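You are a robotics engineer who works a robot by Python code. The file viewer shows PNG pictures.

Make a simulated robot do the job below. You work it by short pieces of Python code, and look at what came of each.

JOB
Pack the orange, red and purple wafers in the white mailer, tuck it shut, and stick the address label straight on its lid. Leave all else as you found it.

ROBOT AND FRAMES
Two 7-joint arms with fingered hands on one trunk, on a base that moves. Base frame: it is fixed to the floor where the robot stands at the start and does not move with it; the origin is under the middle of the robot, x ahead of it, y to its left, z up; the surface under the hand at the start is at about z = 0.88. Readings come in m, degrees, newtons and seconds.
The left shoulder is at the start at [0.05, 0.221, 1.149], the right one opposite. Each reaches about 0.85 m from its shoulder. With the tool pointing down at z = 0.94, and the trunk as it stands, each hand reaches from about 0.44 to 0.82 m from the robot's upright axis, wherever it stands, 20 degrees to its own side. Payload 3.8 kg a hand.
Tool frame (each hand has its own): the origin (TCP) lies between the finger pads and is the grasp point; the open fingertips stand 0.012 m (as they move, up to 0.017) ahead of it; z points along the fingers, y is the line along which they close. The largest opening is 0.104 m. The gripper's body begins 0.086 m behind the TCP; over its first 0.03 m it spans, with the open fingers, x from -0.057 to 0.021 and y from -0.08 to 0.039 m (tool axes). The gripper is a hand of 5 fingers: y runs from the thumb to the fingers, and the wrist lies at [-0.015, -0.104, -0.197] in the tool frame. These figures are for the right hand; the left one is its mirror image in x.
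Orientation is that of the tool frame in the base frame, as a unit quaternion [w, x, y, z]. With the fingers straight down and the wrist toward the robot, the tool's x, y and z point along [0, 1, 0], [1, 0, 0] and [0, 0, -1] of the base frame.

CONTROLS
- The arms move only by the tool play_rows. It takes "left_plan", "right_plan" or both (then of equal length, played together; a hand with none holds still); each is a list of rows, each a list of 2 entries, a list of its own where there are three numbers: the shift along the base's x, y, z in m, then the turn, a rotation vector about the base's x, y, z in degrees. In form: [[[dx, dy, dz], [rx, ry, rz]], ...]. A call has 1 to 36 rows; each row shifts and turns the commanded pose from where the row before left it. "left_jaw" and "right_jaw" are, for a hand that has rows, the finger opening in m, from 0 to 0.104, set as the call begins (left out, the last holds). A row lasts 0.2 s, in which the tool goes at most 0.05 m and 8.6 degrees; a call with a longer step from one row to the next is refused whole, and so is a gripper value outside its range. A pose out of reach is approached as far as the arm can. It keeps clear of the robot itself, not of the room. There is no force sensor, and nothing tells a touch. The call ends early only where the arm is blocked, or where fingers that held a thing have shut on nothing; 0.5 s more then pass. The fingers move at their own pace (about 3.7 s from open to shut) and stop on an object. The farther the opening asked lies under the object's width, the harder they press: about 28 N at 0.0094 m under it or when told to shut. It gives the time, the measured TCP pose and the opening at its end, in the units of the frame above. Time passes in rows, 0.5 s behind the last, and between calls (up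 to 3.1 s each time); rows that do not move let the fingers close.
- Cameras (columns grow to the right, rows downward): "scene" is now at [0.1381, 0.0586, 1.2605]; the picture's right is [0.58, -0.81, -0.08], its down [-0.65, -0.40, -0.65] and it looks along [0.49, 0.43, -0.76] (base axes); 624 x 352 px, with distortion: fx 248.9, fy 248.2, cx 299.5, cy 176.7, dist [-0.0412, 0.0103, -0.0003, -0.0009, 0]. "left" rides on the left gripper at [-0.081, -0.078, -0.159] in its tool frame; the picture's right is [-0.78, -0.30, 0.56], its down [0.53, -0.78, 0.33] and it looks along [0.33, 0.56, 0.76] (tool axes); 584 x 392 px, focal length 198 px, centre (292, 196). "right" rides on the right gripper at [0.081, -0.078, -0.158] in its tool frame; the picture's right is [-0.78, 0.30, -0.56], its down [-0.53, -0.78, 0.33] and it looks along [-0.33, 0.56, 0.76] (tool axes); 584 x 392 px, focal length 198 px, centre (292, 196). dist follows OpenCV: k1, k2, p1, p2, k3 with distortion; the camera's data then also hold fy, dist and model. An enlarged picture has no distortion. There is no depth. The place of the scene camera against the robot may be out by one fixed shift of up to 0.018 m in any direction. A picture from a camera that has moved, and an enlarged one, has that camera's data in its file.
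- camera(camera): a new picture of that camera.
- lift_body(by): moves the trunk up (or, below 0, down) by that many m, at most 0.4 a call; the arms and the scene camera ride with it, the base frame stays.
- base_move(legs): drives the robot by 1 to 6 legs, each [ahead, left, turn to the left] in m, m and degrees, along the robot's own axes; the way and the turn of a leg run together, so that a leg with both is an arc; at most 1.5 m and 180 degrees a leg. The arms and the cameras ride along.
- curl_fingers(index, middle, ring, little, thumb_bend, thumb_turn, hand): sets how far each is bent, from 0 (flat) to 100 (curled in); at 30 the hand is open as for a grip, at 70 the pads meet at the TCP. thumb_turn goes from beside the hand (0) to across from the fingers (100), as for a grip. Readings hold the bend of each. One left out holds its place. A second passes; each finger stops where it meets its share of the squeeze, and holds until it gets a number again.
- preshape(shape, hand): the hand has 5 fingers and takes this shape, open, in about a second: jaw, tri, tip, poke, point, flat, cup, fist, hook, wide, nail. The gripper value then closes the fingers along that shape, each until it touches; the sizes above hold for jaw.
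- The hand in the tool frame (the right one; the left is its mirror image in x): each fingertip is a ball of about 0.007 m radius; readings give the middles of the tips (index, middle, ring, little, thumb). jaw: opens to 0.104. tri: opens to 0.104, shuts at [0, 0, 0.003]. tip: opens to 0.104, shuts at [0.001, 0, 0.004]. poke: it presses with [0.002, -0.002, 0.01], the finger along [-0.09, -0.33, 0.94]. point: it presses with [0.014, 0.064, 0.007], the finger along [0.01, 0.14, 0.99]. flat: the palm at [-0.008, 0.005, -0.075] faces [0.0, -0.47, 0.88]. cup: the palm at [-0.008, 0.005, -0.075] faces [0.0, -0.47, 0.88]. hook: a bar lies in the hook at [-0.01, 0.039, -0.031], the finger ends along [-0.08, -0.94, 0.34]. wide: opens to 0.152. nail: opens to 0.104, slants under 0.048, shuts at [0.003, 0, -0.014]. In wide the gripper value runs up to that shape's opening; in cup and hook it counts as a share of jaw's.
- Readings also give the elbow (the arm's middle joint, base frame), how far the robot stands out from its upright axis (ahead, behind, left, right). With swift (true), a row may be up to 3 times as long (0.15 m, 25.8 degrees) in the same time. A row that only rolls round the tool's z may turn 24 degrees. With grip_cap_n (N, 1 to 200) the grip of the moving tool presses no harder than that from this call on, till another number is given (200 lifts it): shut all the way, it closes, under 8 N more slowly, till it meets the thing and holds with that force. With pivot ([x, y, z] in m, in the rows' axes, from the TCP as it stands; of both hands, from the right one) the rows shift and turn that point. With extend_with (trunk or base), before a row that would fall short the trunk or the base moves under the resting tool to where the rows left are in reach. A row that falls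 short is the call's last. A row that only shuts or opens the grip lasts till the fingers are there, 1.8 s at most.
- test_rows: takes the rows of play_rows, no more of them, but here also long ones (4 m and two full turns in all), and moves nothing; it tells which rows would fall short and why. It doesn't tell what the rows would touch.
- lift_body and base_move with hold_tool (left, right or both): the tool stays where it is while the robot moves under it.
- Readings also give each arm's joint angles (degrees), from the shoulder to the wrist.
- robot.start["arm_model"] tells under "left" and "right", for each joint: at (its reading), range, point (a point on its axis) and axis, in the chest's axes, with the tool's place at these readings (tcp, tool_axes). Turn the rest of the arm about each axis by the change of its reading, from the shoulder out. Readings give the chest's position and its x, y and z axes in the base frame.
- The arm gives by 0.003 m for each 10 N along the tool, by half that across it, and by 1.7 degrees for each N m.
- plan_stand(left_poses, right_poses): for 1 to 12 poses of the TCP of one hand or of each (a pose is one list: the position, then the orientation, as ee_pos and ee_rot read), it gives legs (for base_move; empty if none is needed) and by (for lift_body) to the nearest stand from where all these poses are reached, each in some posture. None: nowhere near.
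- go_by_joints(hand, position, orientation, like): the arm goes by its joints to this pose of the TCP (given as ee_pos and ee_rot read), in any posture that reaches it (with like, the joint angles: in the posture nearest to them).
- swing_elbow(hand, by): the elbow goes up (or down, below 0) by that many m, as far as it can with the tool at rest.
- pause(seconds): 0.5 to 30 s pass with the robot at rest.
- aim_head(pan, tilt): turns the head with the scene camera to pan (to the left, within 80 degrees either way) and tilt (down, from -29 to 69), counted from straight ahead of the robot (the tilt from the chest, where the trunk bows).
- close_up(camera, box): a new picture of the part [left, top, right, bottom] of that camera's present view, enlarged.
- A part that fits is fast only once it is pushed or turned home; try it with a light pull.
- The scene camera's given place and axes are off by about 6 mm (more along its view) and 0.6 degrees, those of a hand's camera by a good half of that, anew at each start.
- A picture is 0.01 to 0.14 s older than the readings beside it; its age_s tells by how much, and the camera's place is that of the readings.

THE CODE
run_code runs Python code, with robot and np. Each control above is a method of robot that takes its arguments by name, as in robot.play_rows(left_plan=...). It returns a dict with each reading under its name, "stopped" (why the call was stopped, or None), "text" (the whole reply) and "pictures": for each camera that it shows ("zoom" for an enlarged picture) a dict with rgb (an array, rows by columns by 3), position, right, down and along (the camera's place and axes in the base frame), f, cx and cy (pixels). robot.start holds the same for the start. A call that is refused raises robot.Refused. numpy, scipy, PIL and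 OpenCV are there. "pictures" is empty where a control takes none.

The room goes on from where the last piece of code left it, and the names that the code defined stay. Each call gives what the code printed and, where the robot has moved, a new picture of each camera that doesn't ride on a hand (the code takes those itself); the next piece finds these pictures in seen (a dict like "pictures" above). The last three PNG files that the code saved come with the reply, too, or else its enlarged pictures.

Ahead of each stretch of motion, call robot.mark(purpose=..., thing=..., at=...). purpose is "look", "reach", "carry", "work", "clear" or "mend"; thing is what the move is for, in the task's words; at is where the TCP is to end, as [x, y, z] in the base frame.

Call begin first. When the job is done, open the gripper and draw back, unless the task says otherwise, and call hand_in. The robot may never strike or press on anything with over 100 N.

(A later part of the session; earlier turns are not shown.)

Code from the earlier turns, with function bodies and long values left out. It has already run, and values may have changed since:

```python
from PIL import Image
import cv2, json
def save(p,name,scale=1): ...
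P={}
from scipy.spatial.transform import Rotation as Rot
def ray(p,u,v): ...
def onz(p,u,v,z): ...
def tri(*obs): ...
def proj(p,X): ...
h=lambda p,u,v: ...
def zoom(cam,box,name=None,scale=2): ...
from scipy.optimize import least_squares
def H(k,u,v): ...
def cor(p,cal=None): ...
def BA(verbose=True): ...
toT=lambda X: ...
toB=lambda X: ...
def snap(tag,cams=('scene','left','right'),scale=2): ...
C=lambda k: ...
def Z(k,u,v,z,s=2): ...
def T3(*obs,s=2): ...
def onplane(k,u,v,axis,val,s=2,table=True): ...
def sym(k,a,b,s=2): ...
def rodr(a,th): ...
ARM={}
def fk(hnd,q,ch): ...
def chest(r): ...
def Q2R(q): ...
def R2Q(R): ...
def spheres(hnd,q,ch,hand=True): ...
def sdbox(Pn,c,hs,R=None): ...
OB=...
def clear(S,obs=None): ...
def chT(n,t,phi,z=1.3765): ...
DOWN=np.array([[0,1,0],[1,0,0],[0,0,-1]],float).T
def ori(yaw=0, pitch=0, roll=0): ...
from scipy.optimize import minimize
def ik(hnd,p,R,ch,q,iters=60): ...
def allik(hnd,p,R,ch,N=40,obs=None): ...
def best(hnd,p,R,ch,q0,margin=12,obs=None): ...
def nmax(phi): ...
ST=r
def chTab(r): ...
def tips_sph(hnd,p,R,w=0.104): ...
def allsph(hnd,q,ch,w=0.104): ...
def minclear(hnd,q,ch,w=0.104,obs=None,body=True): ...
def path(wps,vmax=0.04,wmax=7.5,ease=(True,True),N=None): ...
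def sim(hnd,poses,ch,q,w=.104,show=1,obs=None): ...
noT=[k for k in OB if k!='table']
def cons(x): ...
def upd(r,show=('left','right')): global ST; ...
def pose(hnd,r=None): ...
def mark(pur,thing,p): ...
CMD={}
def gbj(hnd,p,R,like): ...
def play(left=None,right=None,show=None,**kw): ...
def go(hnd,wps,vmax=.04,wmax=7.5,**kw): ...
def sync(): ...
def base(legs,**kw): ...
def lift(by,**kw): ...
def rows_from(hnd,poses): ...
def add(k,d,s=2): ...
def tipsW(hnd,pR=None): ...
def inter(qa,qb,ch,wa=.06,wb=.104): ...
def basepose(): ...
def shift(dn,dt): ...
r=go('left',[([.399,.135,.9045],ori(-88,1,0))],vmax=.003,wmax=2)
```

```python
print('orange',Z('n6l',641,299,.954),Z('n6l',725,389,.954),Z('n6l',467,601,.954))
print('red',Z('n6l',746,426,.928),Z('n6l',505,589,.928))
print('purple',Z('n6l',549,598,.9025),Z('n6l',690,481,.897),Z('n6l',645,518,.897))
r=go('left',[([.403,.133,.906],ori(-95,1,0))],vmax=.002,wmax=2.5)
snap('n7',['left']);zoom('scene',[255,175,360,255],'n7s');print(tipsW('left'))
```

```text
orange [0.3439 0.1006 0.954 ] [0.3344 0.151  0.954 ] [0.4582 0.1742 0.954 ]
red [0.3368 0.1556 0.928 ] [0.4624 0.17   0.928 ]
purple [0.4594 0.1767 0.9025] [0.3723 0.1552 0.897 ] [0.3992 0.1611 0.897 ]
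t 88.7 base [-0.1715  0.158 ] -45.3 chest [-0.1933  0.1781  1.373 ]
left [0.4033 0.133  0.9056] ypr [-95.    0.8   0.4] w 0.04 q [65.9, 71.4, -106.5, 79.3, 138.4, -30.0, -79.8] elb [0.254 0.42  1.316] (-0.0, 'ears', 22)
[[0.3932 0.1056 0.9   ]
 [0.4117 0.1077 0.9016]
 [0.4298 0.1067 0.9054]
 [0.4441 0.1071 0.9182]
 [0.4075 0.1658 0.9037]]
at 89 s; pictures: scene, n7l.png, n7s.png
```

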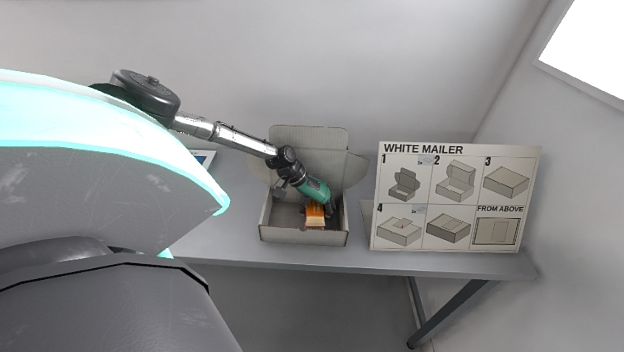

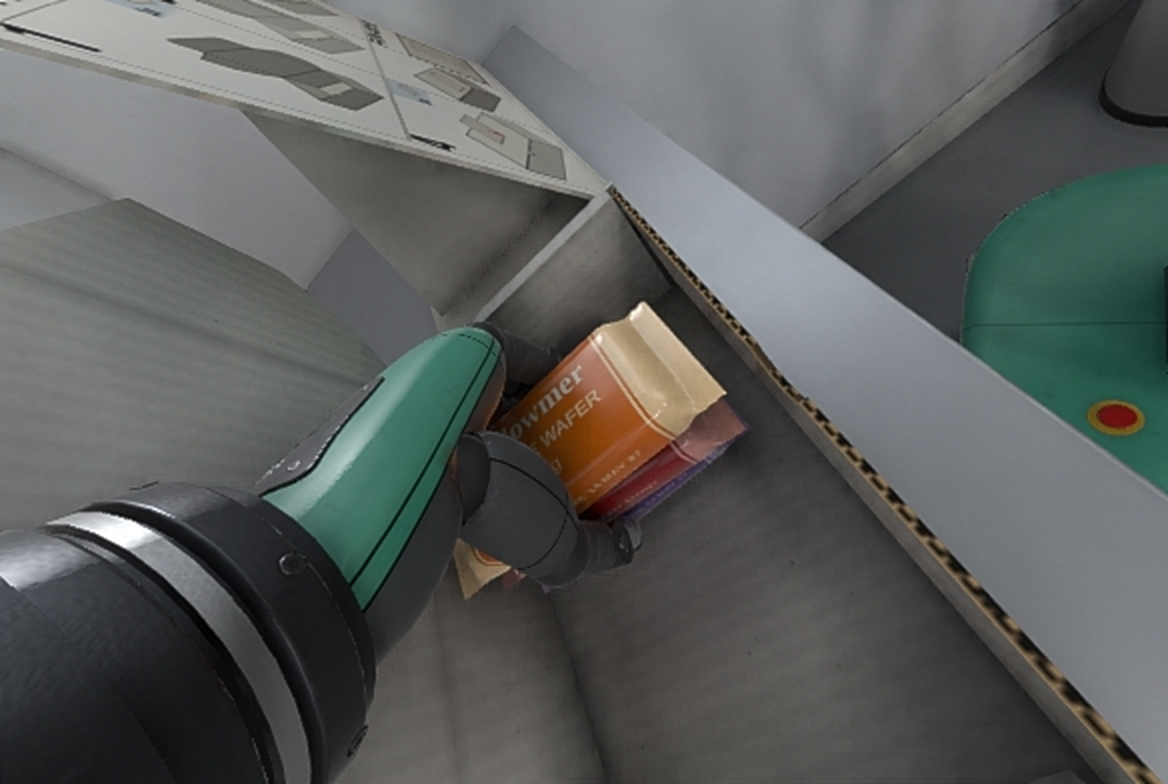

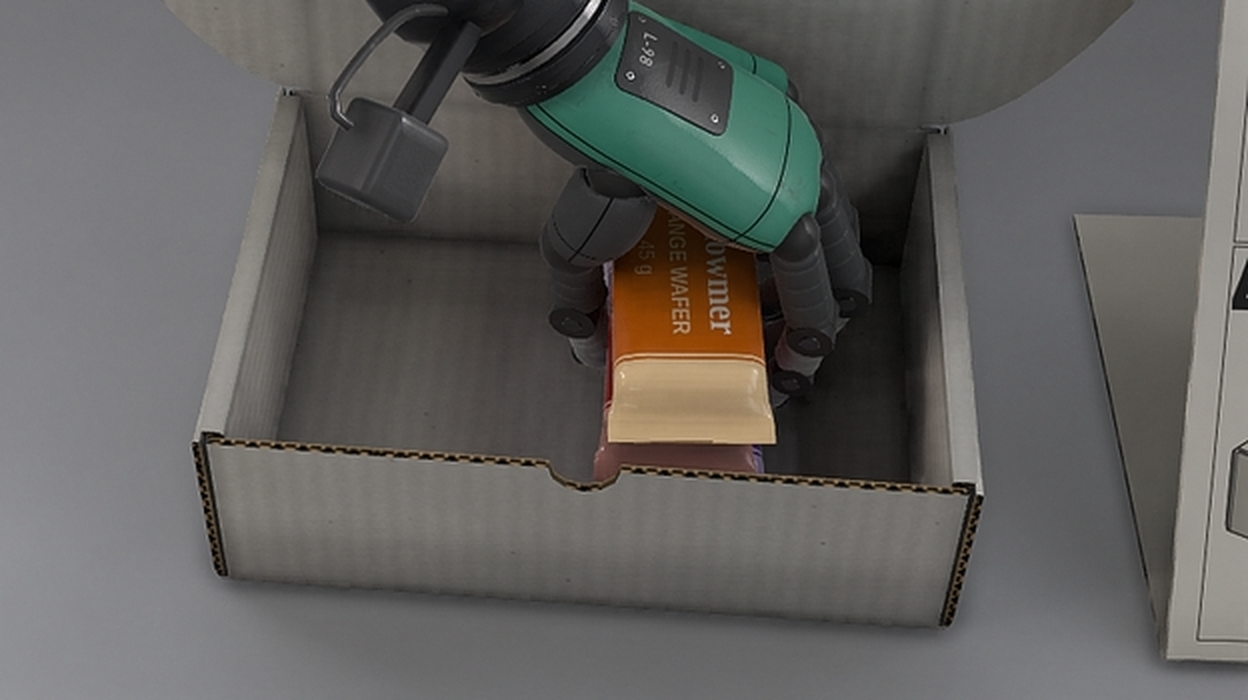

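```python
o1,o2,o3=Z('n7l',643,301,.954),Z('n7l',727,393,.954),Z('n7l',465,599,.954)
print('orange',o1,o2,o3,(o1+o3)/2,np.degrees(np.arctan2(*(o3-o2)[[1,0]])))
print('red',Z('n7l',747,429,.928),Z('n7l',504,588,.928),'purple',Z('n7l',545,594,.9025))
print('bin',Z('n7l',1100,103,0),Z('n7l',1160,127,0))
r=play(left=[CMD['left']],left_jaw=.062,show=[])
r=go('left',[([.403,.134,.935],ori(-92,1,-1)),([.404,.1355,.958],ori(-87.5,.7,-2))],vmax=.015)
r=play(left=[CMD['left']],left_jaw=.034,grip_cap_n=8)
snap('n8',['left']);zoom('scene',[255,175,360,255],'n8s');print(tipsW('left'))
```

```text
orange [0.3435 0.1077 0.954 ] [0.3405 0.1594 0.954 ] [0.4673 0.1651 0.954 ] [0.4054 0.1364 0.954 ] 2.5838963317405765
red [0.3435 0.1633 0.928 ] [0.4704 0.1609 0.928 ] purple [0.4693 0.1659 0.9025]
bin [-0.6132 -0.3129  0.    ] [-0.5995 -0.1937  0.    ]
t 91.7 base [-0.1715  0.158 ] -45.3 chest [-0.1932  0.178   1.373 ]
left [0.4038 0.1344 0.9568] ypr [-87.5   0.6  -1.9] w 0.0637 q [73.6, 78.5, -108.0, 88.5, 127.2, -30.5, -60.7] elb [0.249 0.447 1.339] (0.004, 'ears', 29)
t 93.0 base [-0.1715  0.158 ] -45.3 chest [-0.1934  0.178   1.373 ]
left [0.4038 0.1343 0.9571] ypr [-87.5   0.6  -1.8] w 0.0426 q [73.6, 78.5, -108.0, 88.5, 127.2, -30.4, -60.8] elb [0.246 0.447 1.343] (0.004, 'ears', 29)
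[[0.3992 0.1046 0.9533]
 [0.4165 0.108  0.9523]
 [0.4317 0.1082 0.9557]
 [0.4482 0.1104 0.9675]
 [0.4011 0.1637 0.9545]]
at 93 s; pictures: scene, n8l.png, n8s.png
```

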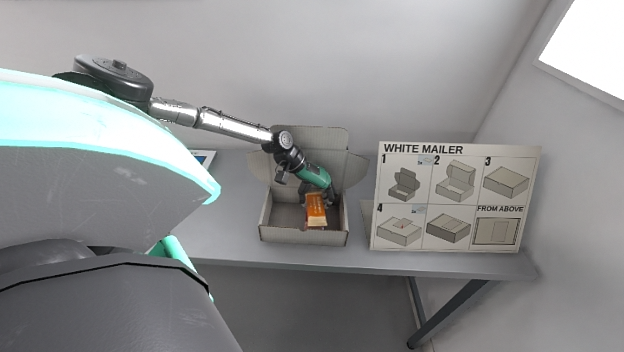

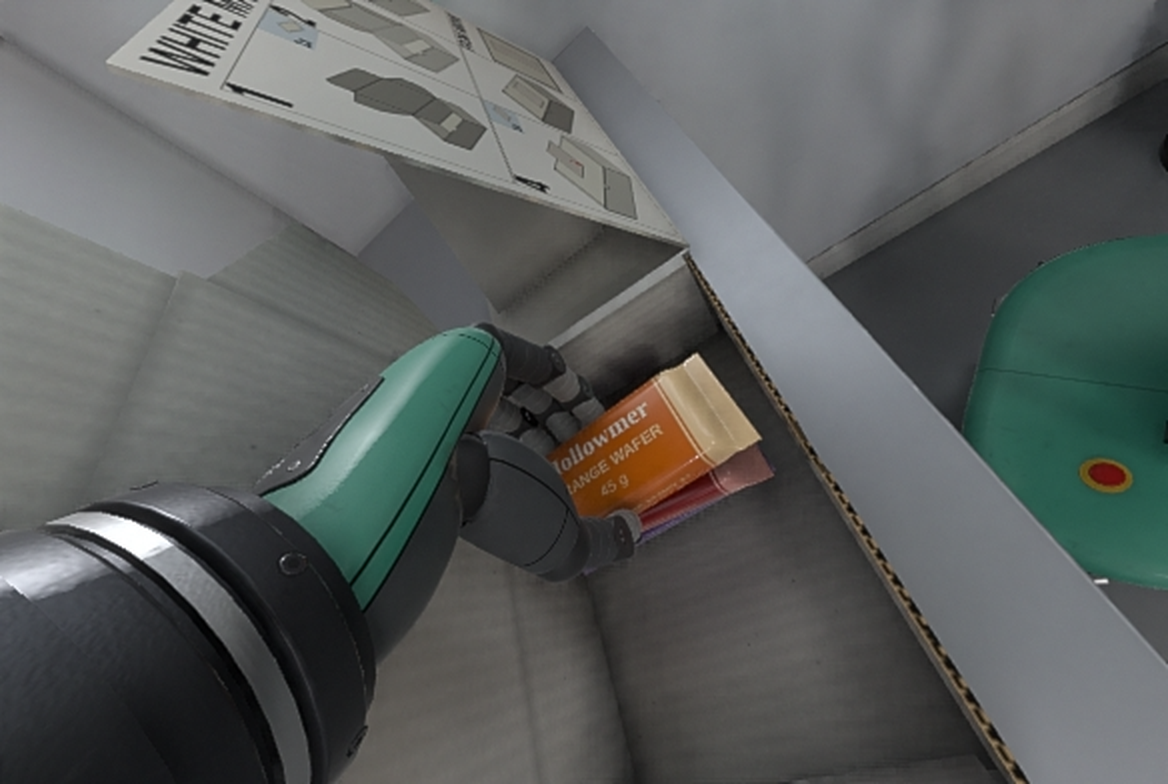

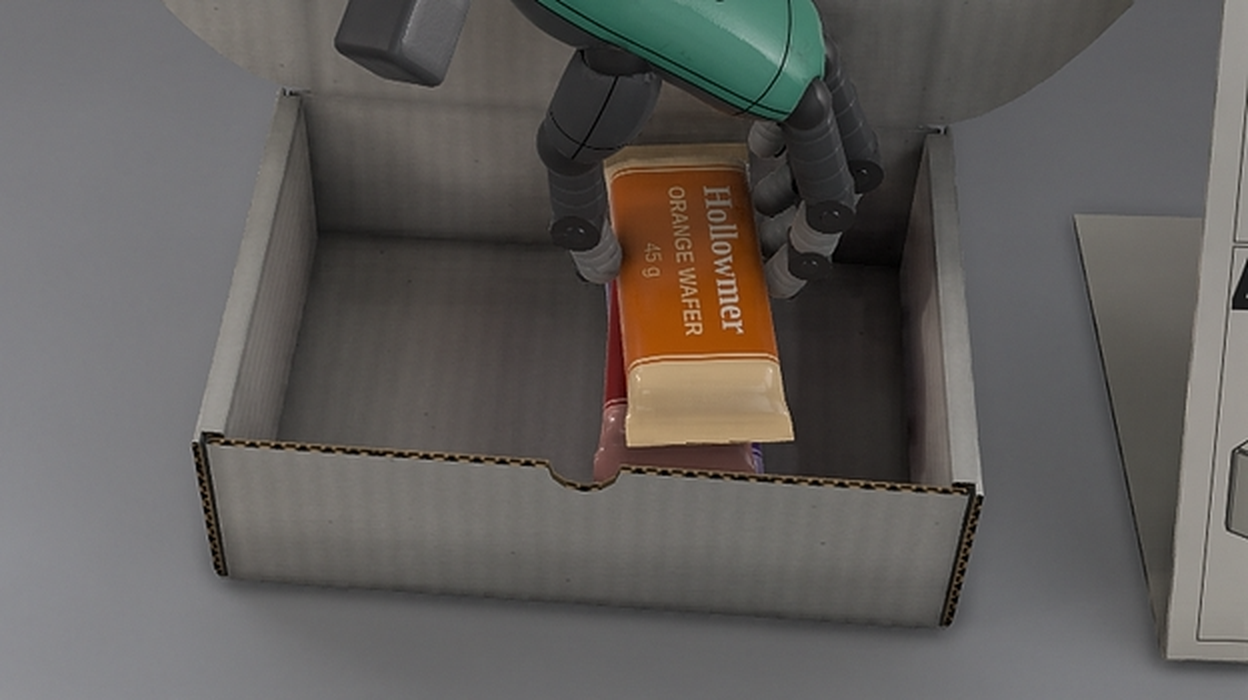

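```python
a,b=Z('n8s',794,440,.954),Z('n8s',626,446,.954);print(a,b,Z('n8s',748,145,.954))
mark('carry','orange wafer',[.405,.222,.908])
r=go('left',[([.401,.155,.968],ori(-90,.7,-1)),([.401,.215,.962],ori(-94,.7,0)),([.401,.222,.935],ori(-94.5,.7,0)),([.4045,.222,.9085],ori(-94.5,.7,-1))],vmax=.014)
snap('n9',['left']);zoom('scene',[255,175,360,255],'n9s');print(tipsW('left'))
```

```text
[0.3389 0.1089 0.954 ] [0.3333 0.1606 0.954 ] [0.4656 0.122  0.954 ]
t 95.9 base [-0.1715  0.158 ] -45.3 chest [-0.1921  0.1771  1.3714]
left [0.4044 0.2222 0.9078] ypr [-94.3   1.   -0.8] w 0.0429 q [69.9, 81.0, -114.9, 80.5, 150.6, -34.3, -95.1] elb [0.235 0.46  1.336] (-0.0, 'ears', 22)
[[0.3969 0.1938 0.9037]
 [0.414  0.1946 0.903 ]
 [0.4291 0.193  0.9066]
 [0.4455 0.1932 0.9187]
 [0.4063 0.2524 0.9052]]
at 96 s; pictures: scene, n9l.png, n9s.png
```

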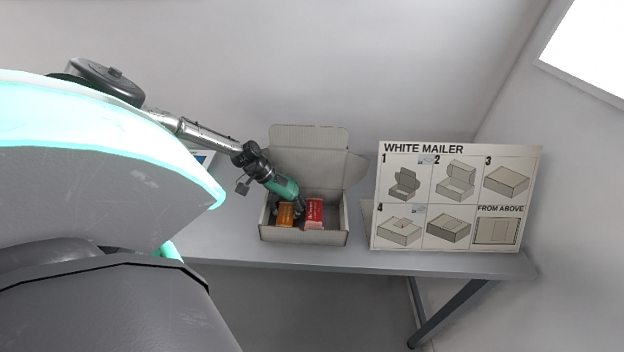

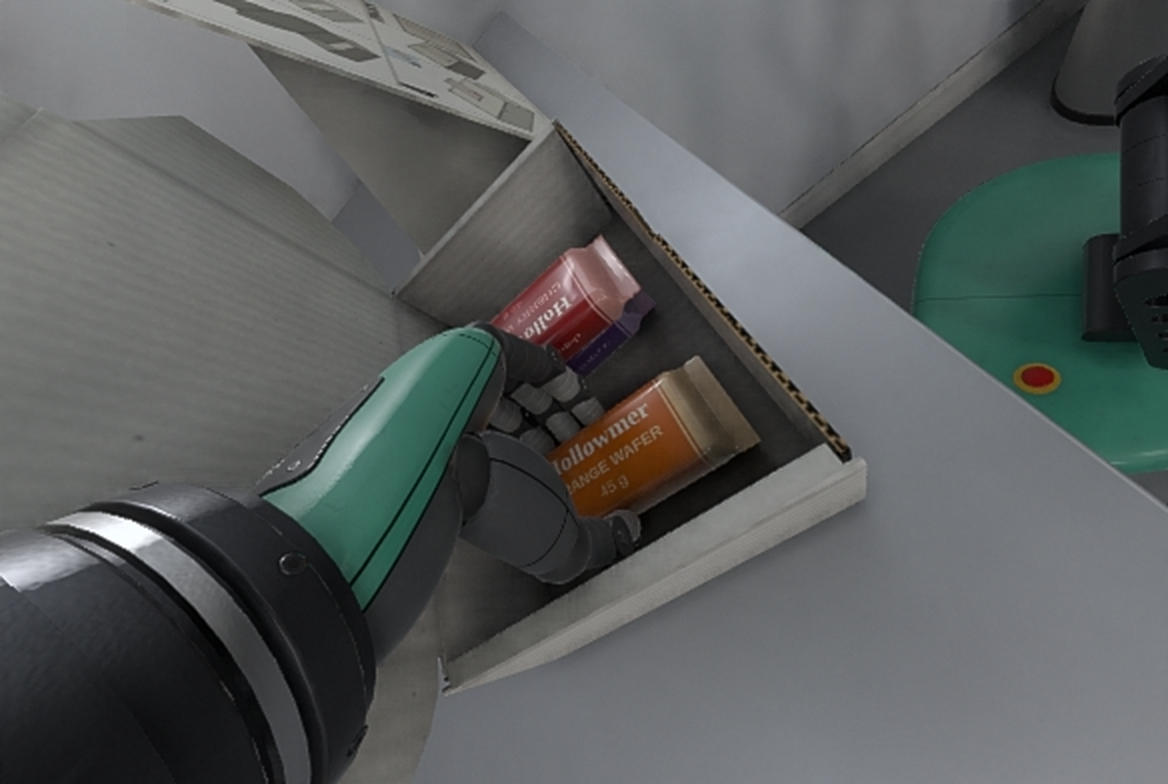

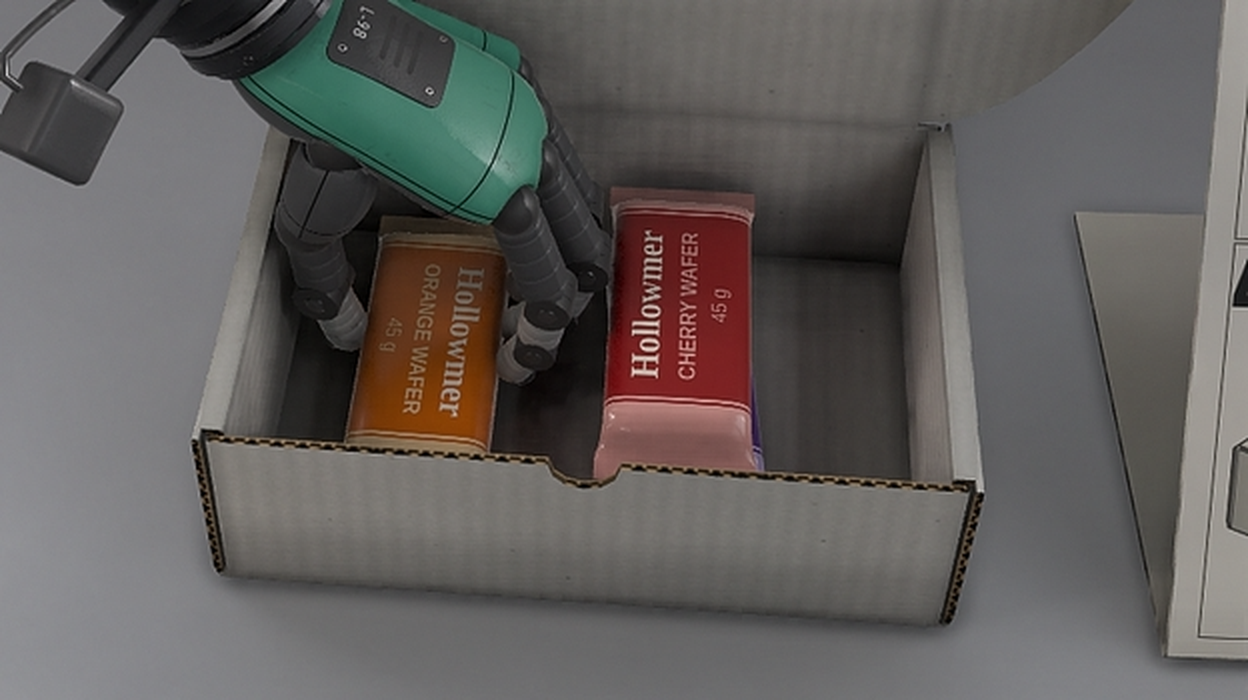

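```python
mark('clear','orange wafer',CMD['left'][0])
r=play(left=[CMD['left']],left_jaw=.056)
print('rack',T3(('as',127,562),('hl',485,628)),T3(('as',78,640),('hl',497,703)),Z('hl',452,630,.89),Z('hl',463,737,.89))
print('assort lid',Z('as',243,388,.91),Z('as',186,488,.91))
print('orange',Z('n9l',697,355,.9025),Z('n9l',762,440,.9025),Z('n9s',383,216,.9025))
print('red',Z('n9l',601,234,.928),Z('n9l',640,288,.928),'purple',Z('n9l',655,302,.9025))
print('box',Z('n9s',986,493,.96),Z('n9s',192,439,.96),Z('n9l',553,120,.96),Z('n9l',866,461,.96))
print(tipsW('left'))
snap('o1',['left']);zoom('scene',[255,175,360,255],'o1s');
```

```text
t 97.0 base [-0.1715  0.158 ] -45.3 chest [-0.1921  0.1771  1.3715]
left [0.4055 0.2223 0.9072] ypr [-94.3   1.   -0.7] w 0.0551 q [69.9, 80.9, -114.9, 80.4, 150.5, -34.3, -95.0] elb [0.238 0.462 1.334] (-0.001, 'ears', 22)
rack (array([0.4179, 0.5556, 0.8982]), array([0.0003, 0.0003])) (array([0.3297, 0.5591, 0.8936]), array([0., 0.])) [0.4372 0.6267 0.89  ] [0.3087 0.628  0.89  ]
assort lid [0.7086 0.5326 0.91  ] [0.5159 0.5265 0.91  ]
orange [0.3426 0.1979 0.9025] [0.3431 0.2493 0.9025] [0.4689 0.254  0.9025]
red [0.3429 0.1125 0.928 ] [0.344  0.1633 0.928 ] purple [0.3428 0.1547 0.9025]
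box [0.3176 0.0529 0.96  ] [0.3219 0.2924 0.96  ] [0.3244 0.0473 0.96  ] [0.3263 0.2841 0.96  ]
[[0.397  0.1878 0.9025]
 [0.4145 0.1875 0.9023]
 [0.4292 0.1839 0.9059]
 [0.4455 0.1818 0.9181]
 [0.4077 0.2586 0.9044]]
at 97 s; pictures: scene, o1l.png, o1s.png
```

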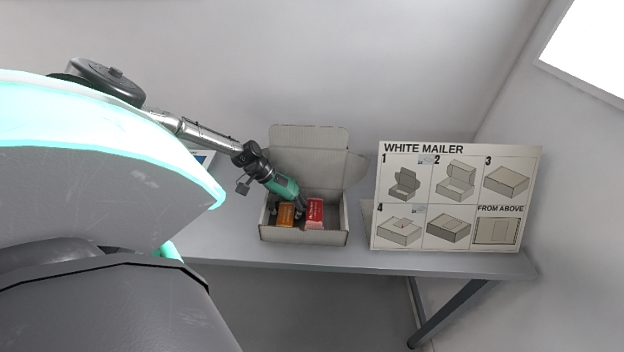

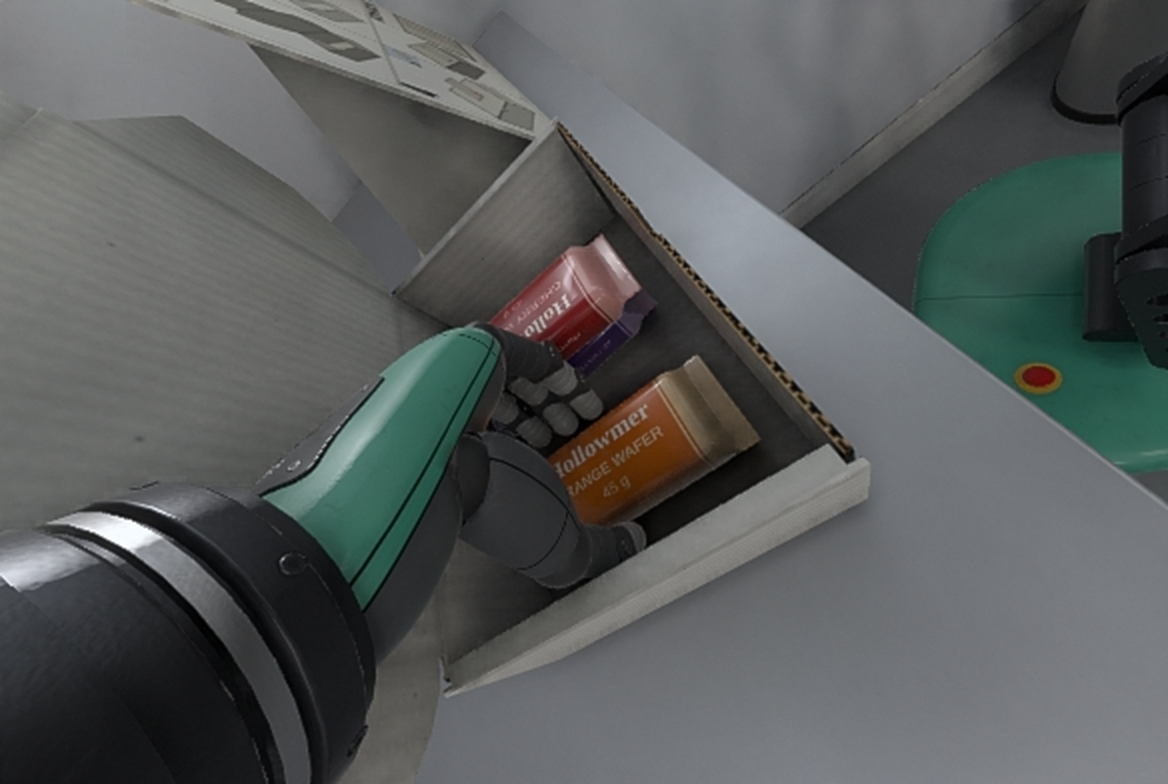

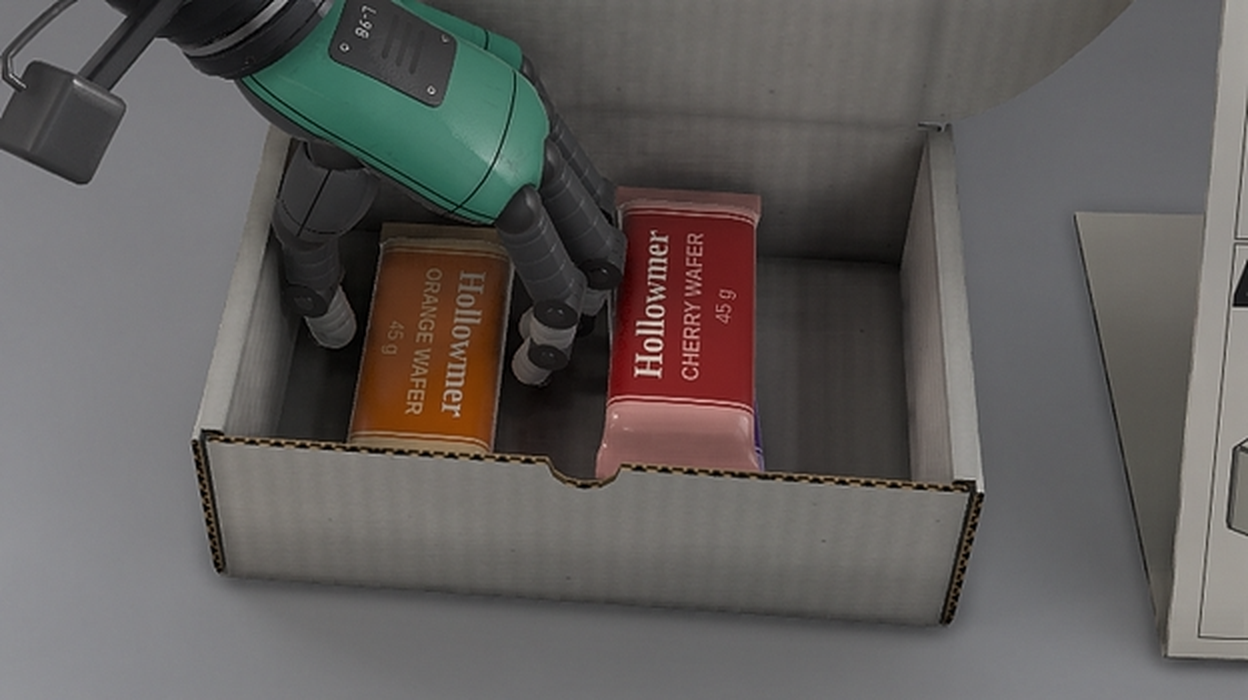

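```python
RQ=ori(-88,8,0)
print(tipsW('left',(np.array([.410,.225,.943]),RQ)))
wp=[CMD['left'],(np.array([.406,.224,.932]),ori(-92,3,0)),(np.array([.410,.24,.944]),RQ),(np.array([.410,.368,.944]),RQ)]
ps=path(wp,vmax=.012,wmax=4)
Qs=sim('left',ps,chTab(ST),ST['left_joint angles'],.056,3,noT)
mark('work','white mailer, drawn clear of the card',wp[-1][0])
r=play(left=ps)
snap('o2',['left']);zoom('scene',[170,110,380,255],'o2s');
```

```text
[[0.4054 0.1906 0.934 ]
 [0.4229 0.1922 0.9341]
 [0.4378 0.1898 0.9376]
 [0.4541 0.188  0.9498]
 [0.4083 0.2614 0.9447]]
0 [0.405 0.222 0.914] [  71.   82. -115.   82.  149.  -35.  -94.] 0.0 (-0.0, 'ears', 22) [0.24 0.46 1.34]
3 [0.409 0.232 0.941] [  78.   87. -116.   89.  128.  -34.  -70.] 0.0 (0.001, 'ears', 29) [0.22 0.48 1.35]
6 [0.41  0.265 0.944] [  79.   91. -116.   89.  126.  -36.  -71.] 0.0 (-0.001, 'ears', 29) [0.21 0.5  1.35]
9 [0.41  0.299 0.944] [  78.   94. -117.   88.  130.  -38.  -77.] 0.0 (-0.001, 'ears', 29) [0.2  0.51 1.36]
12 [0.41  0.333 0.944] [  78.   97. -118.   86.  133.  -40.  -83.] 0.0 (-0.001, 'ears', 29) [0.19 0.52 1.36]
15 [0.41  0.364 0.944] [  79.   99. -119.   84.  137.  -42.  -89.] 0.0 (-0.001, 'ears', 29) [0.18 0.53 1.36]
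16 [0.41  0.368 0.944] [  79.  100. -119.   84.  137.  -43.  -90.] 0.0 (-0.001, 'ears', 29) [0.18 0.53 1.36]
t 100.7 base [-0.1715  0.158 ] -45.3 chest [-0.1923  0.177   1.3715]
left [0.4115 0.3676 0.9432] ypr [-87.9   8.   -0.1] w 0.0545 q [75.2, 98.8, -116.8, 83.3, 138.6, -42.1, -90.5] elb [0.183 0.524 1.365] (-0.002, 'ears', 29)
at 101 s; pictures: scene, o2l.png, o2s.png
```

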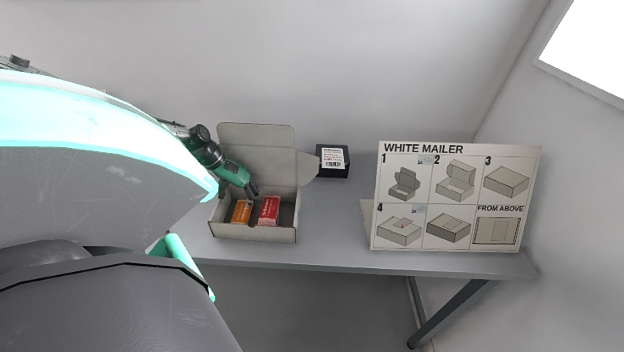

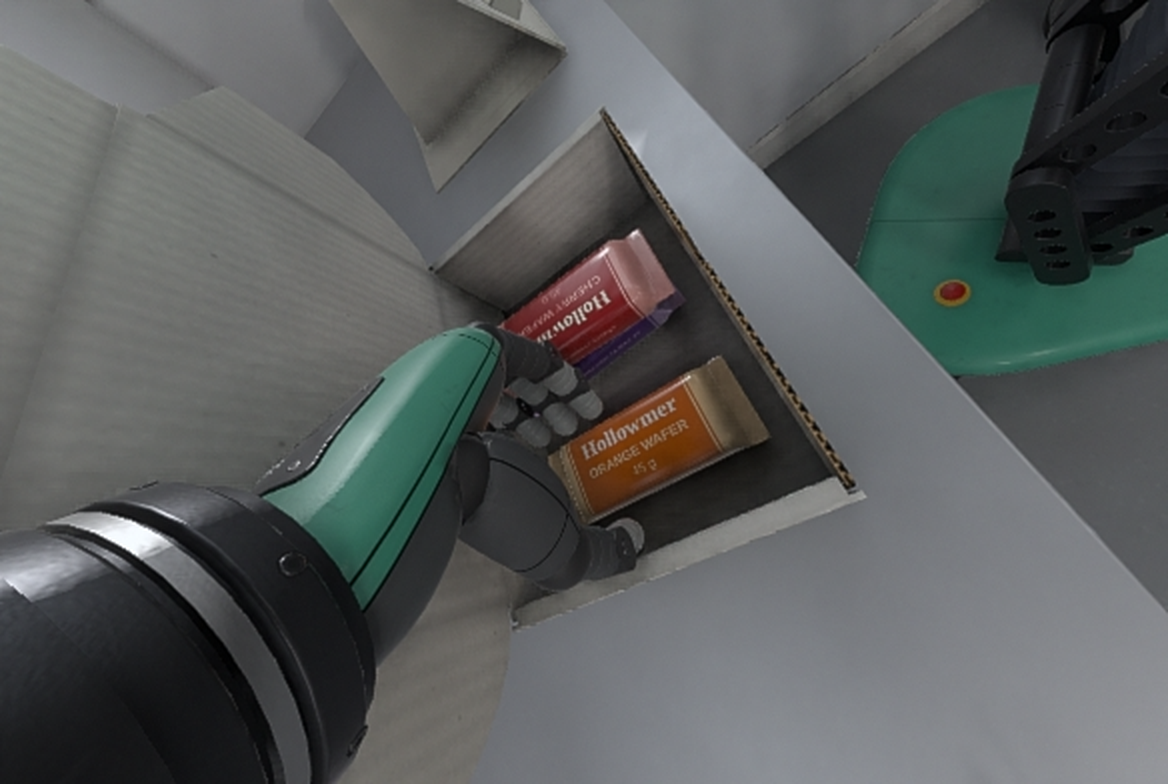

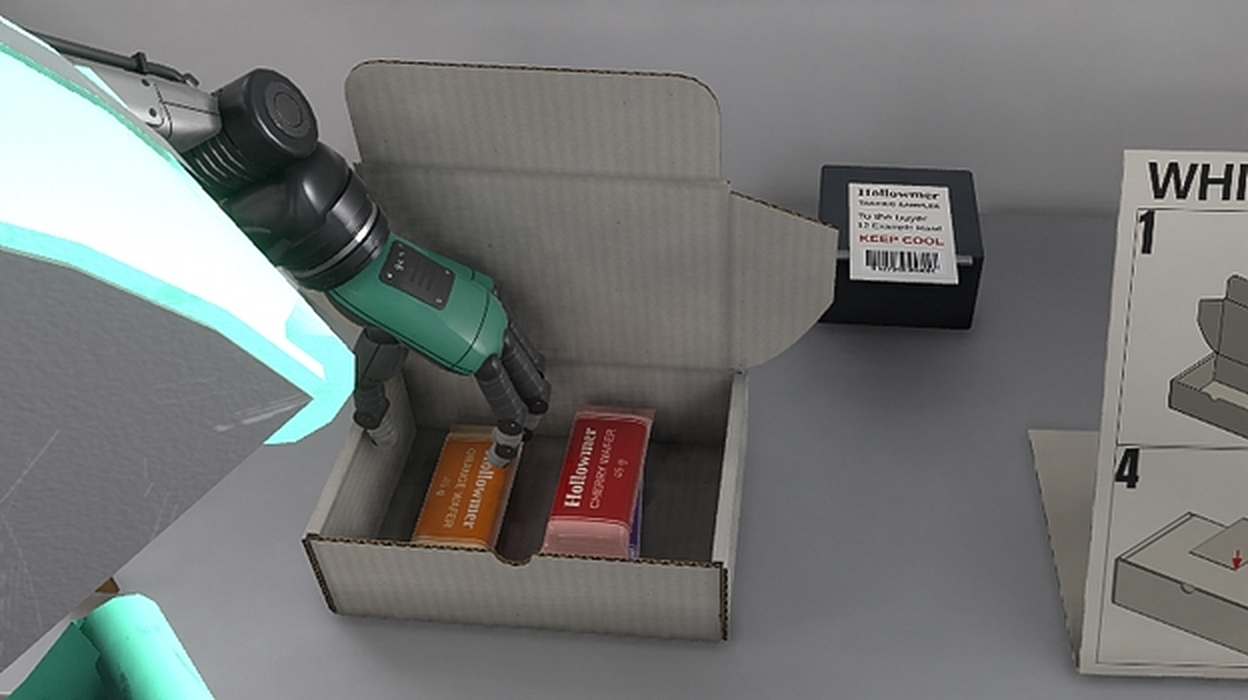

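```python
BX=dict(n=.473,t=.305,yaw=-1.,a=90.,T=0.,L=0.,R=0.)
ZH=.960
EAR=[(.003,0),(.003,.008),(.009,.024),(.032,.049),(.066,.065),(.120,.066),(.142,.003),(.142,0)]
TUCK=[(.103,0),(.102,.046),(.097,.06),(.082,.068),(-.082,.068),(-.097,.06),(-.102,.046),(-.103,0)]
def bframe(B=None):
    B=B or BX;return np.array([B['n'],B['t'],ZH]),Rot.from_euler('z',B['yaw'],degrees=True).as_matrix()
def bw(x,B=None):
    o,R=bframe(B);return o+np.asarray(x,float)@R.T
def lidax(B):
    a=np.radians(B['a']);return np.array([-np.cos(a),0,np.sin(a)]),np.array([-np.sin(a),0,-np.cos(a)])
ev=np.array([0,1.,0])
def lidpt(s,v,B=None,off=0):
    B=B or BX;es,ei=lidax(B);return bw(s*es+v*ev-off*ei,B)
def tuckpt(v,d,B=None,off=0):
    B=B or BX;es,ei=lidax(B);th=np.radians(B['T'])
    return bw(.149*es+v*ev+d*(np.cos(th)*es+np.sin(th)*ei)+off*(np.sin(th)*es-np.cos(th)*ei),B)
def earpt(side,s,d,B=None,off=0):
    B=B or BX;es,ei=lidax(B);th=np.radians(B[side]);sg=1 if side=='L' else -1
    return bw(s*es+sg*ev*(.107-.003*s/.142+d*np.cos(th)+off*np.sin(th))+ei*(d*np.sin(th)-off*np.cos(th)),B)
KP=dict(FLt=lambda B:bw([-.153,.1195,0],B),FRt=lambda B:bw([-.153,-.1195,0],B),FLb=lambda B:bw([-.153,.119,-.071],B),FRb=lambda B:bw([-.153,-.119,-.071],B),
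 BLt=lambda B:bw([0,.1185,0],B),BRt=lambda B:bw([0,-.1185,0],B),lidL=lambda B:lidpt(.148,.107,B,.001),lidR=lambda B:lidpt(.148,-.107,B,.001),
 earL=lambda B:earpt('L',.12,.066,B),earR=lambda B:earpt('R',.12,.066,B),tuckL=lambda B:tuckpt(.082,.068,B),tuckR=lambda B:tuckpt(-.082,.068,B),tuckM=lambda B:tuckpt(0,.068,B))
def fitbox(obs,keys):
    def res(x):
        B=dict(BX,**dict(zip(keys,x)));r=[]
        for k,d in obs.items():
            c=C(k)
            for n,(u,v) in d.items():
                o,dd=ray(c,u/2,v/2);o,dd=toT(o),toT(dd)
                if n.startswith('edge'):
                    w=np.cross(dd,bframe(B)[1]@ev);r+=[(KP['tuckM'](B)-o)@w/np.linalg.norm(w),0,0]
                else:r+=list(np.cross(KP[n](B)-o,dd))
        return np.array(r)*1000
    s=least_squares(res,[BX[k] for k in keys],x_scale=[.001 if k in 'nt' else 1 for k in keys],loss='soft_l1',f_scale=2)
    BX.update({k:float(v) for k,v in zip(keys,s.x)});print({k:round(v,4 if k in 'nt' else 1) for k,v in BX.items()},'res mm',np.linalg.norm(res(s.x).reshape(-1,3),axis=1).round(1))
def polys(B=None):
    B=B or BX
    return dict(rim=[KP[k](B) for k in ['FLt','FRt','BRt','BLt']],front=[KP[k](B) for k in ['FLt','FRt','FRb','FLb']],
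      lid=[lidpt(0,.107,B),lidpt(.149,.104,B),lidpt(.149,-.104,B),lidpt(0,-.107,B)],tuck=[tuckpt(v,d,B) for v,d in TUCK],
      earL=[earpt('L',s,d,B) for s,d in EAR],earR=[earpt('R',s,d,B) for s,d in EAR])
def overlay(k,name='ov.png',pts=()):
    im=cv2.resize(P[k]['rgb'],None,fx=2,fy=2,interpolation=cv2.INTER_CUBIC);c=C(k)
    for pl in polys().values():cv2.polylines(im,[(proj(c,toB(np.array(pl)))*2).round().astype(np.int32)],True,(255,0,0),1,cv2.LINE_AA)
    for p_ in pts:cv2.circle(im,tuple(int(v) for v in proj(c,toB(p_))[0]*2),3,(0,255,0),-1)
    Image.fromarray(im).save(name)
fitbox({'o2s':dict(FLt=(302,539),FRt=(732,566),FLb=(334,614),FRb=(730,641),BRt=(748,371),earR=(838,228),lidR=(729,180))},['n','t','yaw','a'])
for k in ['lid','ears']:OB.pop(k)
def H1(side,th,B,tilt=35,s=.10,d=.042,width=None):
    """pose with thumb tip on the ear's outside and the index tip behind the lid"""
    sg=1 if side=='L' else -1;B=dict(B,**{side:th});es,ei=lidax(B);Rb=bframe(B)[1]
    T=earpt(side,s,d,B,.0085);F=lidpt(s,sg*.082,B,.0085)
    y=(F-T);w=np.linalg.norm(y);y/=w;es=Rb@es
    inn=np.cross(y,es)*sg
    z=-es*np.cos(np.radians(tilt))+inn*np.sin(np.radians(tilt))
    return (T+F)/2,np.c_[np.cross(y,z),y,z],w
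for th in [0,45,95]:
    p,R,w=H1('L',th,BX);print(th,p,Rot.from_matrix(R@DOWN.T).as_euler('ZYX',degrees=True),w,p+R@[.015,-.104,-.197])
```

```text
{'n': 0.4745, 't': 0.3067, 'yaw': -0.6, 'a': 90.3, 'T': 0.0, 'L': 0.0, 'R': 0.0} res mm [1.4 0.9 0.4 1.1 0.7 0.9 0.6]
0 [0.4847 0.421  1.06  ] [-90.6054   0.     -35.2813] 0.06488732394366195 [0.6118 0.5237 1.2121]
45 [0.4686 0.418  1.06  ] [-61.8248   0.1354 -35.2466] 0.0668549840141279 [0.5307 0.5689 1.2125]
95 [0.459  0.4027 1.0601] [-29.0708   0.2473 -35.1341] 0.05810551226256635 [0.4297 0.5627 1.213 ]
at 101 s; pictures: none, as the robot has not moved
```

```python
def comfy(hnd,p,R,ch,q0,obs=None,w=.05):
    lim=ARM[hnd]['lim'];p=np.array(p);mid=lim.mean(1);hr=(lim[:,1]-lim[:,0])/2
    q0,e=ik(hnd,p,R,ch,q0)
    def eq(x):
        p0,R0,_,_=fk(hnd,np.degrees(x),ch);return np.r_[p-p0,0.2*Rot.from_matrix(R@R0.T).as_rotvec()]
    s=minimize(lambda x:np.sum(((np.degrees(x)-mid)/hr)**6),np.radians(q0),method='SLSQP',bounds=np.radians(lim),constraints=[{'type':'eq','fun':eq}],options=dict(maxiter=60))
    q=np.degrees(s.x);return q.round(),fk(hnd,q,ch)[2][3].round(2),round(float(np.linalg.norm(eq(s.x))),3),minclear(hnd,q,ch,w,obs)
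def axes(y,z):
    z=np.array(z,float);z/=np.linalg.norm(z);y=np.array(y,float);y-=z*(y@z);y/=np.linalg.norm(y);return np.c_[np.cross(y,z),y,z]
def rot(ax,deg):return Rot.from_rotvec(np.radians(deg)*np.array(ax,float)/np.linalg.norm(ax)).as_matrix()
tc=BX['t'];B45=dict(BX,a=45)
tests=[('left',[.475,tc,1.165],ori(0,5,0)),('left',[.465,tc,1.14],ori(0,-65,0)),('left',[.47,tc,1.09],ori(0,-50,0)),
('left',[.5,tc+.13,1.06],ori(-50,0,-35)),('left',*H1('L',95,BX)[:2]),('left',*H1('L',95,B45)[:2]),
('right',[.5,tc-.13,1.06],ori(50,0,35)),('right',*H1('R',95,BX)[:2]),('right',*H1('R',95,B45)[:2]),('right',[.36,tc,1.03],ori(0,-20,0)),
('right',[.585,.084,.958],axes([0,0,-1],[1,0,-.2])),('right',[.35,tc,.985],axes([0,0,-1],[1,0,-.5]))]
for ch in [chT(-.12,.27,0),chT(-.12,.27,0,1.25)]:
    print(ch[0])
    for hnd,p,R in tests:print('  ',hnd,*comfy(hnd,p,R,ch,[40,40,-40,100,60,-50,40]),Rot.from_matrix(R@DOWN.T).as_euler('ZYX',degrees=True).round())
```

```text
[-0.15    0.27    1.3765]
   left [ 86.  21. -85.  76.  59. -74.  57.] [0.17 0.57 1.36] 0.0 (0.205, 'chest', 7) [0. 5. 0.]
   left [ 25.  20. -53.  95. -70. -51.  94.] [0.02 0.57 1.13] 0.0 (0.106, 'chest', 9) [  0. -65.   0.]
   left [ 26.  19. -52.  94. -50. -51.  80.] [0.03 0.57 1.13] 0.0 (0.108, 'chest', 7) [  0. -50.   0.]
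   left [ 77.  16. -97.  12. 147. -80. -53.] [0.17 0.54 1.31] 0.04 (0.153, 'table', 33) [-50.   0. -35.]
   left [ 49.  29. -40.  59.  89. -65. -13.] [0.1  0.62 1.22] 0.0 (0.145, 'table', 33) [-29.   0. -35.]
   left [ 33.  56. -63.  93.  -2.  12.  66.] [0.   0.72 1.23] 0.0 (0.099, 'table', 35) [-38. -38. -10.]
   right [  78.    9. -109.   11.  158.  -74.  -50.] [0.17 0.03 1.3 ] 0.032 (0.035, 'card', 23) [50.  0. 35.]
   right [ 50.  25. -46.  63.  85. -58.  -3.] [ 0.11 -0.06  1.22] 0.0 (0.042, 'card', 23) [28.  0. 35.]
   right [ 33.  48. -64.  96.  25.   0.  34.] [ 0.02 -0.15  1.2 ] 0.0 (0.099, 'table', 35) [ 37. -38.  10.]
   right [ 26.  12. -58. 102. -21. -76.  62.] [0.03 0.01 1.12] 0.0 (0.073, 'chest', 9) [  0. -20.   0.]
   right [ 40. -17.  26.  46. -23. -39. 170.] [0.09 0.12 1.18] 0.0 (-0.015, 'card', 27) [180.  79.   0.]
   right [ -6. -23. -16. 103. -16. -73. 172.] [-0.11  0.17  1.11] 0.072 (-0.108, 'chest', 7) [180.  63.   0.]
[-0.15  0.27  1.25]
   left [103.  19. -89.  71.  74. -79.  53.] [0.17 0.56 1.31] 0.0 (0.196, 'chest', 7) [0. 5. 0.]
   left [ 32.  21. -48. 109. -49. -55.  71.] [0.06 0.57 1.02] 0.0 (0.128, 'chest', 7) [  0. -65.   0.]
   left [ 35.  20. -48. 107. -31. -61.  62.] [0.07 0.57 1.03] 0.0 (0.131, 'chest', 7) [  0. -50.   0.]
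   left [  88.   16. -105.   11.  153.  -87.  -45.] [0.18 0.54 1.23] 0.023 (0.147, 'table', 33) [-50.   0. -35.]
   left [ 62.  37. -47.  69.  96. -69.   0.] [0.12 0.65 1.15] 0.0 (0.145, 'table', 33) [-29.   0. -35.]
   left [ 10.  36. -11. 109.  79. -41. -30.] [-0.04  0.66  1.02] 0.0 (0.099, 'table', 35) [-38. -38. -10.]
   right [ 80.  -2.  41.  15.   8. -95. -42.] [0.18 0.04 1.22] 0.019 (0.036, 'card', 23) [50.  0. 35.]
   right [ 63.  32. -51.  72.  90. -64.  10.] [ 0.13 -0.08  1.15] 0.0 (0.043, 'card', 23) [28.  0. 35.]
   right [ 31.  51. -46. 112.  54. -20.  10.] [ 0.01 -0.16  1.09] 0.0 (0.099, 'table', 35) [ 37. -38.  10.]
   right [ 73.  23. -86. 112.  17. -91.  87.] [ 0.16 -0.04  1.17] 0.001 (0.118, 'table', 35) [  0. -20.   0.]
   right [ 39. -17.  15.  69. -18. -62. 172.] [0.09 0.13 1.05] 0.0 (-0.015, 'card', 27) [180.  79.   0.]
   right [  3. -23. -23. 115. -21. -94. 172.] [-0.07  0.17  0.99] 0.08 (-0.096, 'chest', 7) [180.  63.   0.]
at 101 s; pictures: none, as the robot has not moved
```

```python
def setlid():
    o,R=bframe()
    OB['lid']=(bw([0,0,.1085]),np.array([.002,.106,.1085]),R);OB['ears']=(bw([0,0,.07]),np.array([.002,.17,.06]),R)
    OB['box']=(bw([-.076,0,-.036]),np.array([.078,.12,.037]),R)
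setlid()
OB['rack']=([.375,.68,.90],np.array([.07,.125,.025]),None);OB['alid']=([.612,.66,.9],np.array([.097,.135,.015]),None)
noT=[k for k in OB if k not in('table','box')]
wp=[CMD['left'],(np.array([.402,.358,1.0]),ori(-82,7,0)),(np.array([.385,.335,1.12]),ori(-45,5,0)),(np.array([.40,.315,1.205]),ori(-12,5,0)),(np.array([.475,.302,1.215]),ori(-.6,5,0))]
ps=path(wp)
Qs=sim('left',ps,chTab(ST),ST['left_joint angles'],.05,1,noT)
q=Qs[-1]
for s in np.linspace(0,1,6):
    ch=chT(-.1715+.12*s,.158+.143*s,-45.3*(1-s));q,e=ik('left',*ps[-1],ch,q);print(q.round(),e,inter(q,ST['right_joint angles'],ch))
```

```text
0 [0.408 0.365 0.961] [  75.  102. -114.   87.  134.  -43.  -86.] 0.0 (0.007, 'lid', 29) [0.17 0.54 1.37]
1 [0.403 0.36  0.991] [  75.  107. -108.   93.  129.  -44.  -77.] 0.0 (0.01, 'lid', 29) [0.15 0.55 1.38]
2 [0.398 0.353 1.027] [  73.  113. -102.  100.  123.  -43.  -65.] 0.0 (0.013, 'lid', 38) [0.13 0.56 1.39]
3 [0.393 0.348 1.053] [ 71. 117. -97. 106. 119. -41. -53.] 0.0 (0.014, 'lid', 38) [0.12 0.57 1.4 ]
4 [0.389 0.344 1.074] [ 68. 120. -93. 111. 115. -39. -41.] 0.0 (0.014, 'lid', 38) [0.1  0.57 1.42]
5 [0.387 0.341 1.093] [ 65. 123. -89. 116. 110. -37. -29.] 0.0 (0.015, 'lid', 38) [0.09 0.57 1.43]
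6 [0.385 0.337 1.112] [ 61. 126. -84. 119. 105. -35. -15.] 0.0 (0.015, 'lid', 38) [0.08 0.57 1.45]
7 [0.385 0.332 1.134] [ 58. 128. -79. 123. 100. -35.  -1.] 0.0 (0.015, 'lid', 38) [0.08 0.57 1.46]
8 [0.387 0.328 1.156] [ 55. 130. -73. 125.  95. -37.  12.] 0.0 (0.018, 'lid', 38) [0.07 0.57 1.47]
9 [0.39  0.324 1.176] [ 53. 131. -68. 127.  92. -40.  25.] 0.0 (0.029, 'lid', 34) [0.07 0.56 1.48]
10 [0.394 0.32  1.194] [ 51. 131. -63. 127.  89. -44.  36.] 0.0 (0.033, 'lid', 33) [0.07 0.56 1.49]
11 [0.401 0.314 1.206] [ 48. 130. -58. 127.  86. -49.  47.] 0.0 (0.035, 'lid', 33) [0.08 0.56 1.5 ]
12 [0.435 0.308 1.212] [ 44. 124. -52. 120.  83. -54.  53.] 0.0 (0.021, 'lid', 32) [0.11 0.55 1.49]
13 [0.462 0.304 1.215] [ 42. 119. -49. 114.  82. -58.  55.] 0.0 (0.027, 'lid', 32) [0.13 0.54 1.48]
14 [0.475 0.302 1.215] [ 40. 116. -46. 111.  81. -60.  56.] 0.0 (0.035, 'lid', 32) [0.15 0.54 1.47]
[ 40. 116. -47. 112.  80. -59.  56.] 5.55960125506841e-05 0.184
[ 32.  89. -24. 111.  65. -80.  58.] 0.00013219232001124686 0.137
[ 44.  57. -25. 108.  46. -99.  50.] 6.918026450994158e-05 0.095
[  55.   41.  -37.  103.   39. -102.   50.] 6.460765446367919e-06 0.099
[  61.   26.  -45.   97.   35. -103.   51.] 2.6565823665503367e-06 0.14
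[  65.   13.  -52.   91.   34. -102.   51.] 2.100511805009508e-06 0.143
at 101 s; pictures: none, as the robot has not moved
```

```python
mark('reach',"front flap of the mailer's lid",[.475,.302,1.165])
r=go('left',[([.400,.358,1.0],ori(-80,7,0)),([.375,.335,1.11],ori(-35,5,0))])
q=ST['left_joint angles']
for s in np.linspace(0,1,6):
    ch=chT(-.1715+.12*s,.158+.143*s,-45.3*(1-s));q,e=ik('left',*CMD['left'],ch,q);print(q.round(),e,inter(q,ST['right_joint angles'],ch),minclear('left',q,ch,.055))
def arc(n,t,phi):
    (n0,t0),ph0=basepose();d=np.array(shift(n-n0,t-t0)[:2]);D=np.radians(phi-ph0)
    if abs(D)>1e-3:d=np.linalg.solve(np.array([[np.sin(D),np.cos(D)-1],[1-np.cos(D),np.sin(D)]])/D,d)
    return [d[0],d[1],phi-ph0]
leg=arc(-.05,.30,0);print(leg)
if not r['stopped']:
    r=base([leg],hold_tool='left')
    upd(robot.aim_head(pan=0,tilt=44),[])
    snap('o3')
```

```text
t 103.3 base [-0.1715  0.158 ] -45.3 chest [-0.1921  0.178   1.3744]
left [0.3762 0.3354 1.1076] ypr [-34.8   5.1   0.3] w 0.056 q [55.4, 128.1, -82.0, 125.5, 87.8, -30.3, 13.7] elb [0.078 0.569 1.469] (0.023, 'lid', 38)
[ 55. 128. -82. 125.  88. -30.  13.] 2.3543774386097816e-05 0.184 (0.024, 'lid', 38)
[ 51. 113. -71. 127.  76. -38.  28.] 2.960350431264928e-06 0.184 (0.024, 'lid', 38)
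[ 51.  94. -64. 127.  67. -50.  34.] 3.0409187703835823e-06 0.184 (0.024, 'lid', 38)
[ 53.  74. -61. 124.  60. -62.  35.] 2.5695900134743787e-06 0.165 (0.024, 'lid', 38)
[ 56.  56. -63. 120.  55. -70.  35.] 2.105362186109272e-06 0.176 (0.024, 'lid', 38)
[ 59.  40. -67. 116.  51. -75.  35.] 0.00018147573349088016 0.171 (0.024, 'lid', 38)
[np.float64(0.05891896275578467), np.float64(0.1825730806862088), 45.3]
t 110.1 base [-0.049   0.2986] 0.2 chest [-0.0813  0.3013  1.3724]
left [0.3752 0.337  1.1092] ypr [-35.    4.9   0.3] w 0.056 q [62.6, 40.9, -70.5, 116.0, 53.3, -73.2, 36.1] elb [0.173 0.693 1.271] (0.025, 'lid', 38)
right [0.2379 0.5415 1.5164] ypr [ 26.9 -14.4  -4.8] w 0.1035 q [150.0, -8.1, -85.0, 77.4, 100.2, -78.8, 66.6] elb [0.101 0.15  1.621] (0.012, 'head', 9)
at 112 s; pictures: scene, o3s.png, o3l.png, o3r.png
```

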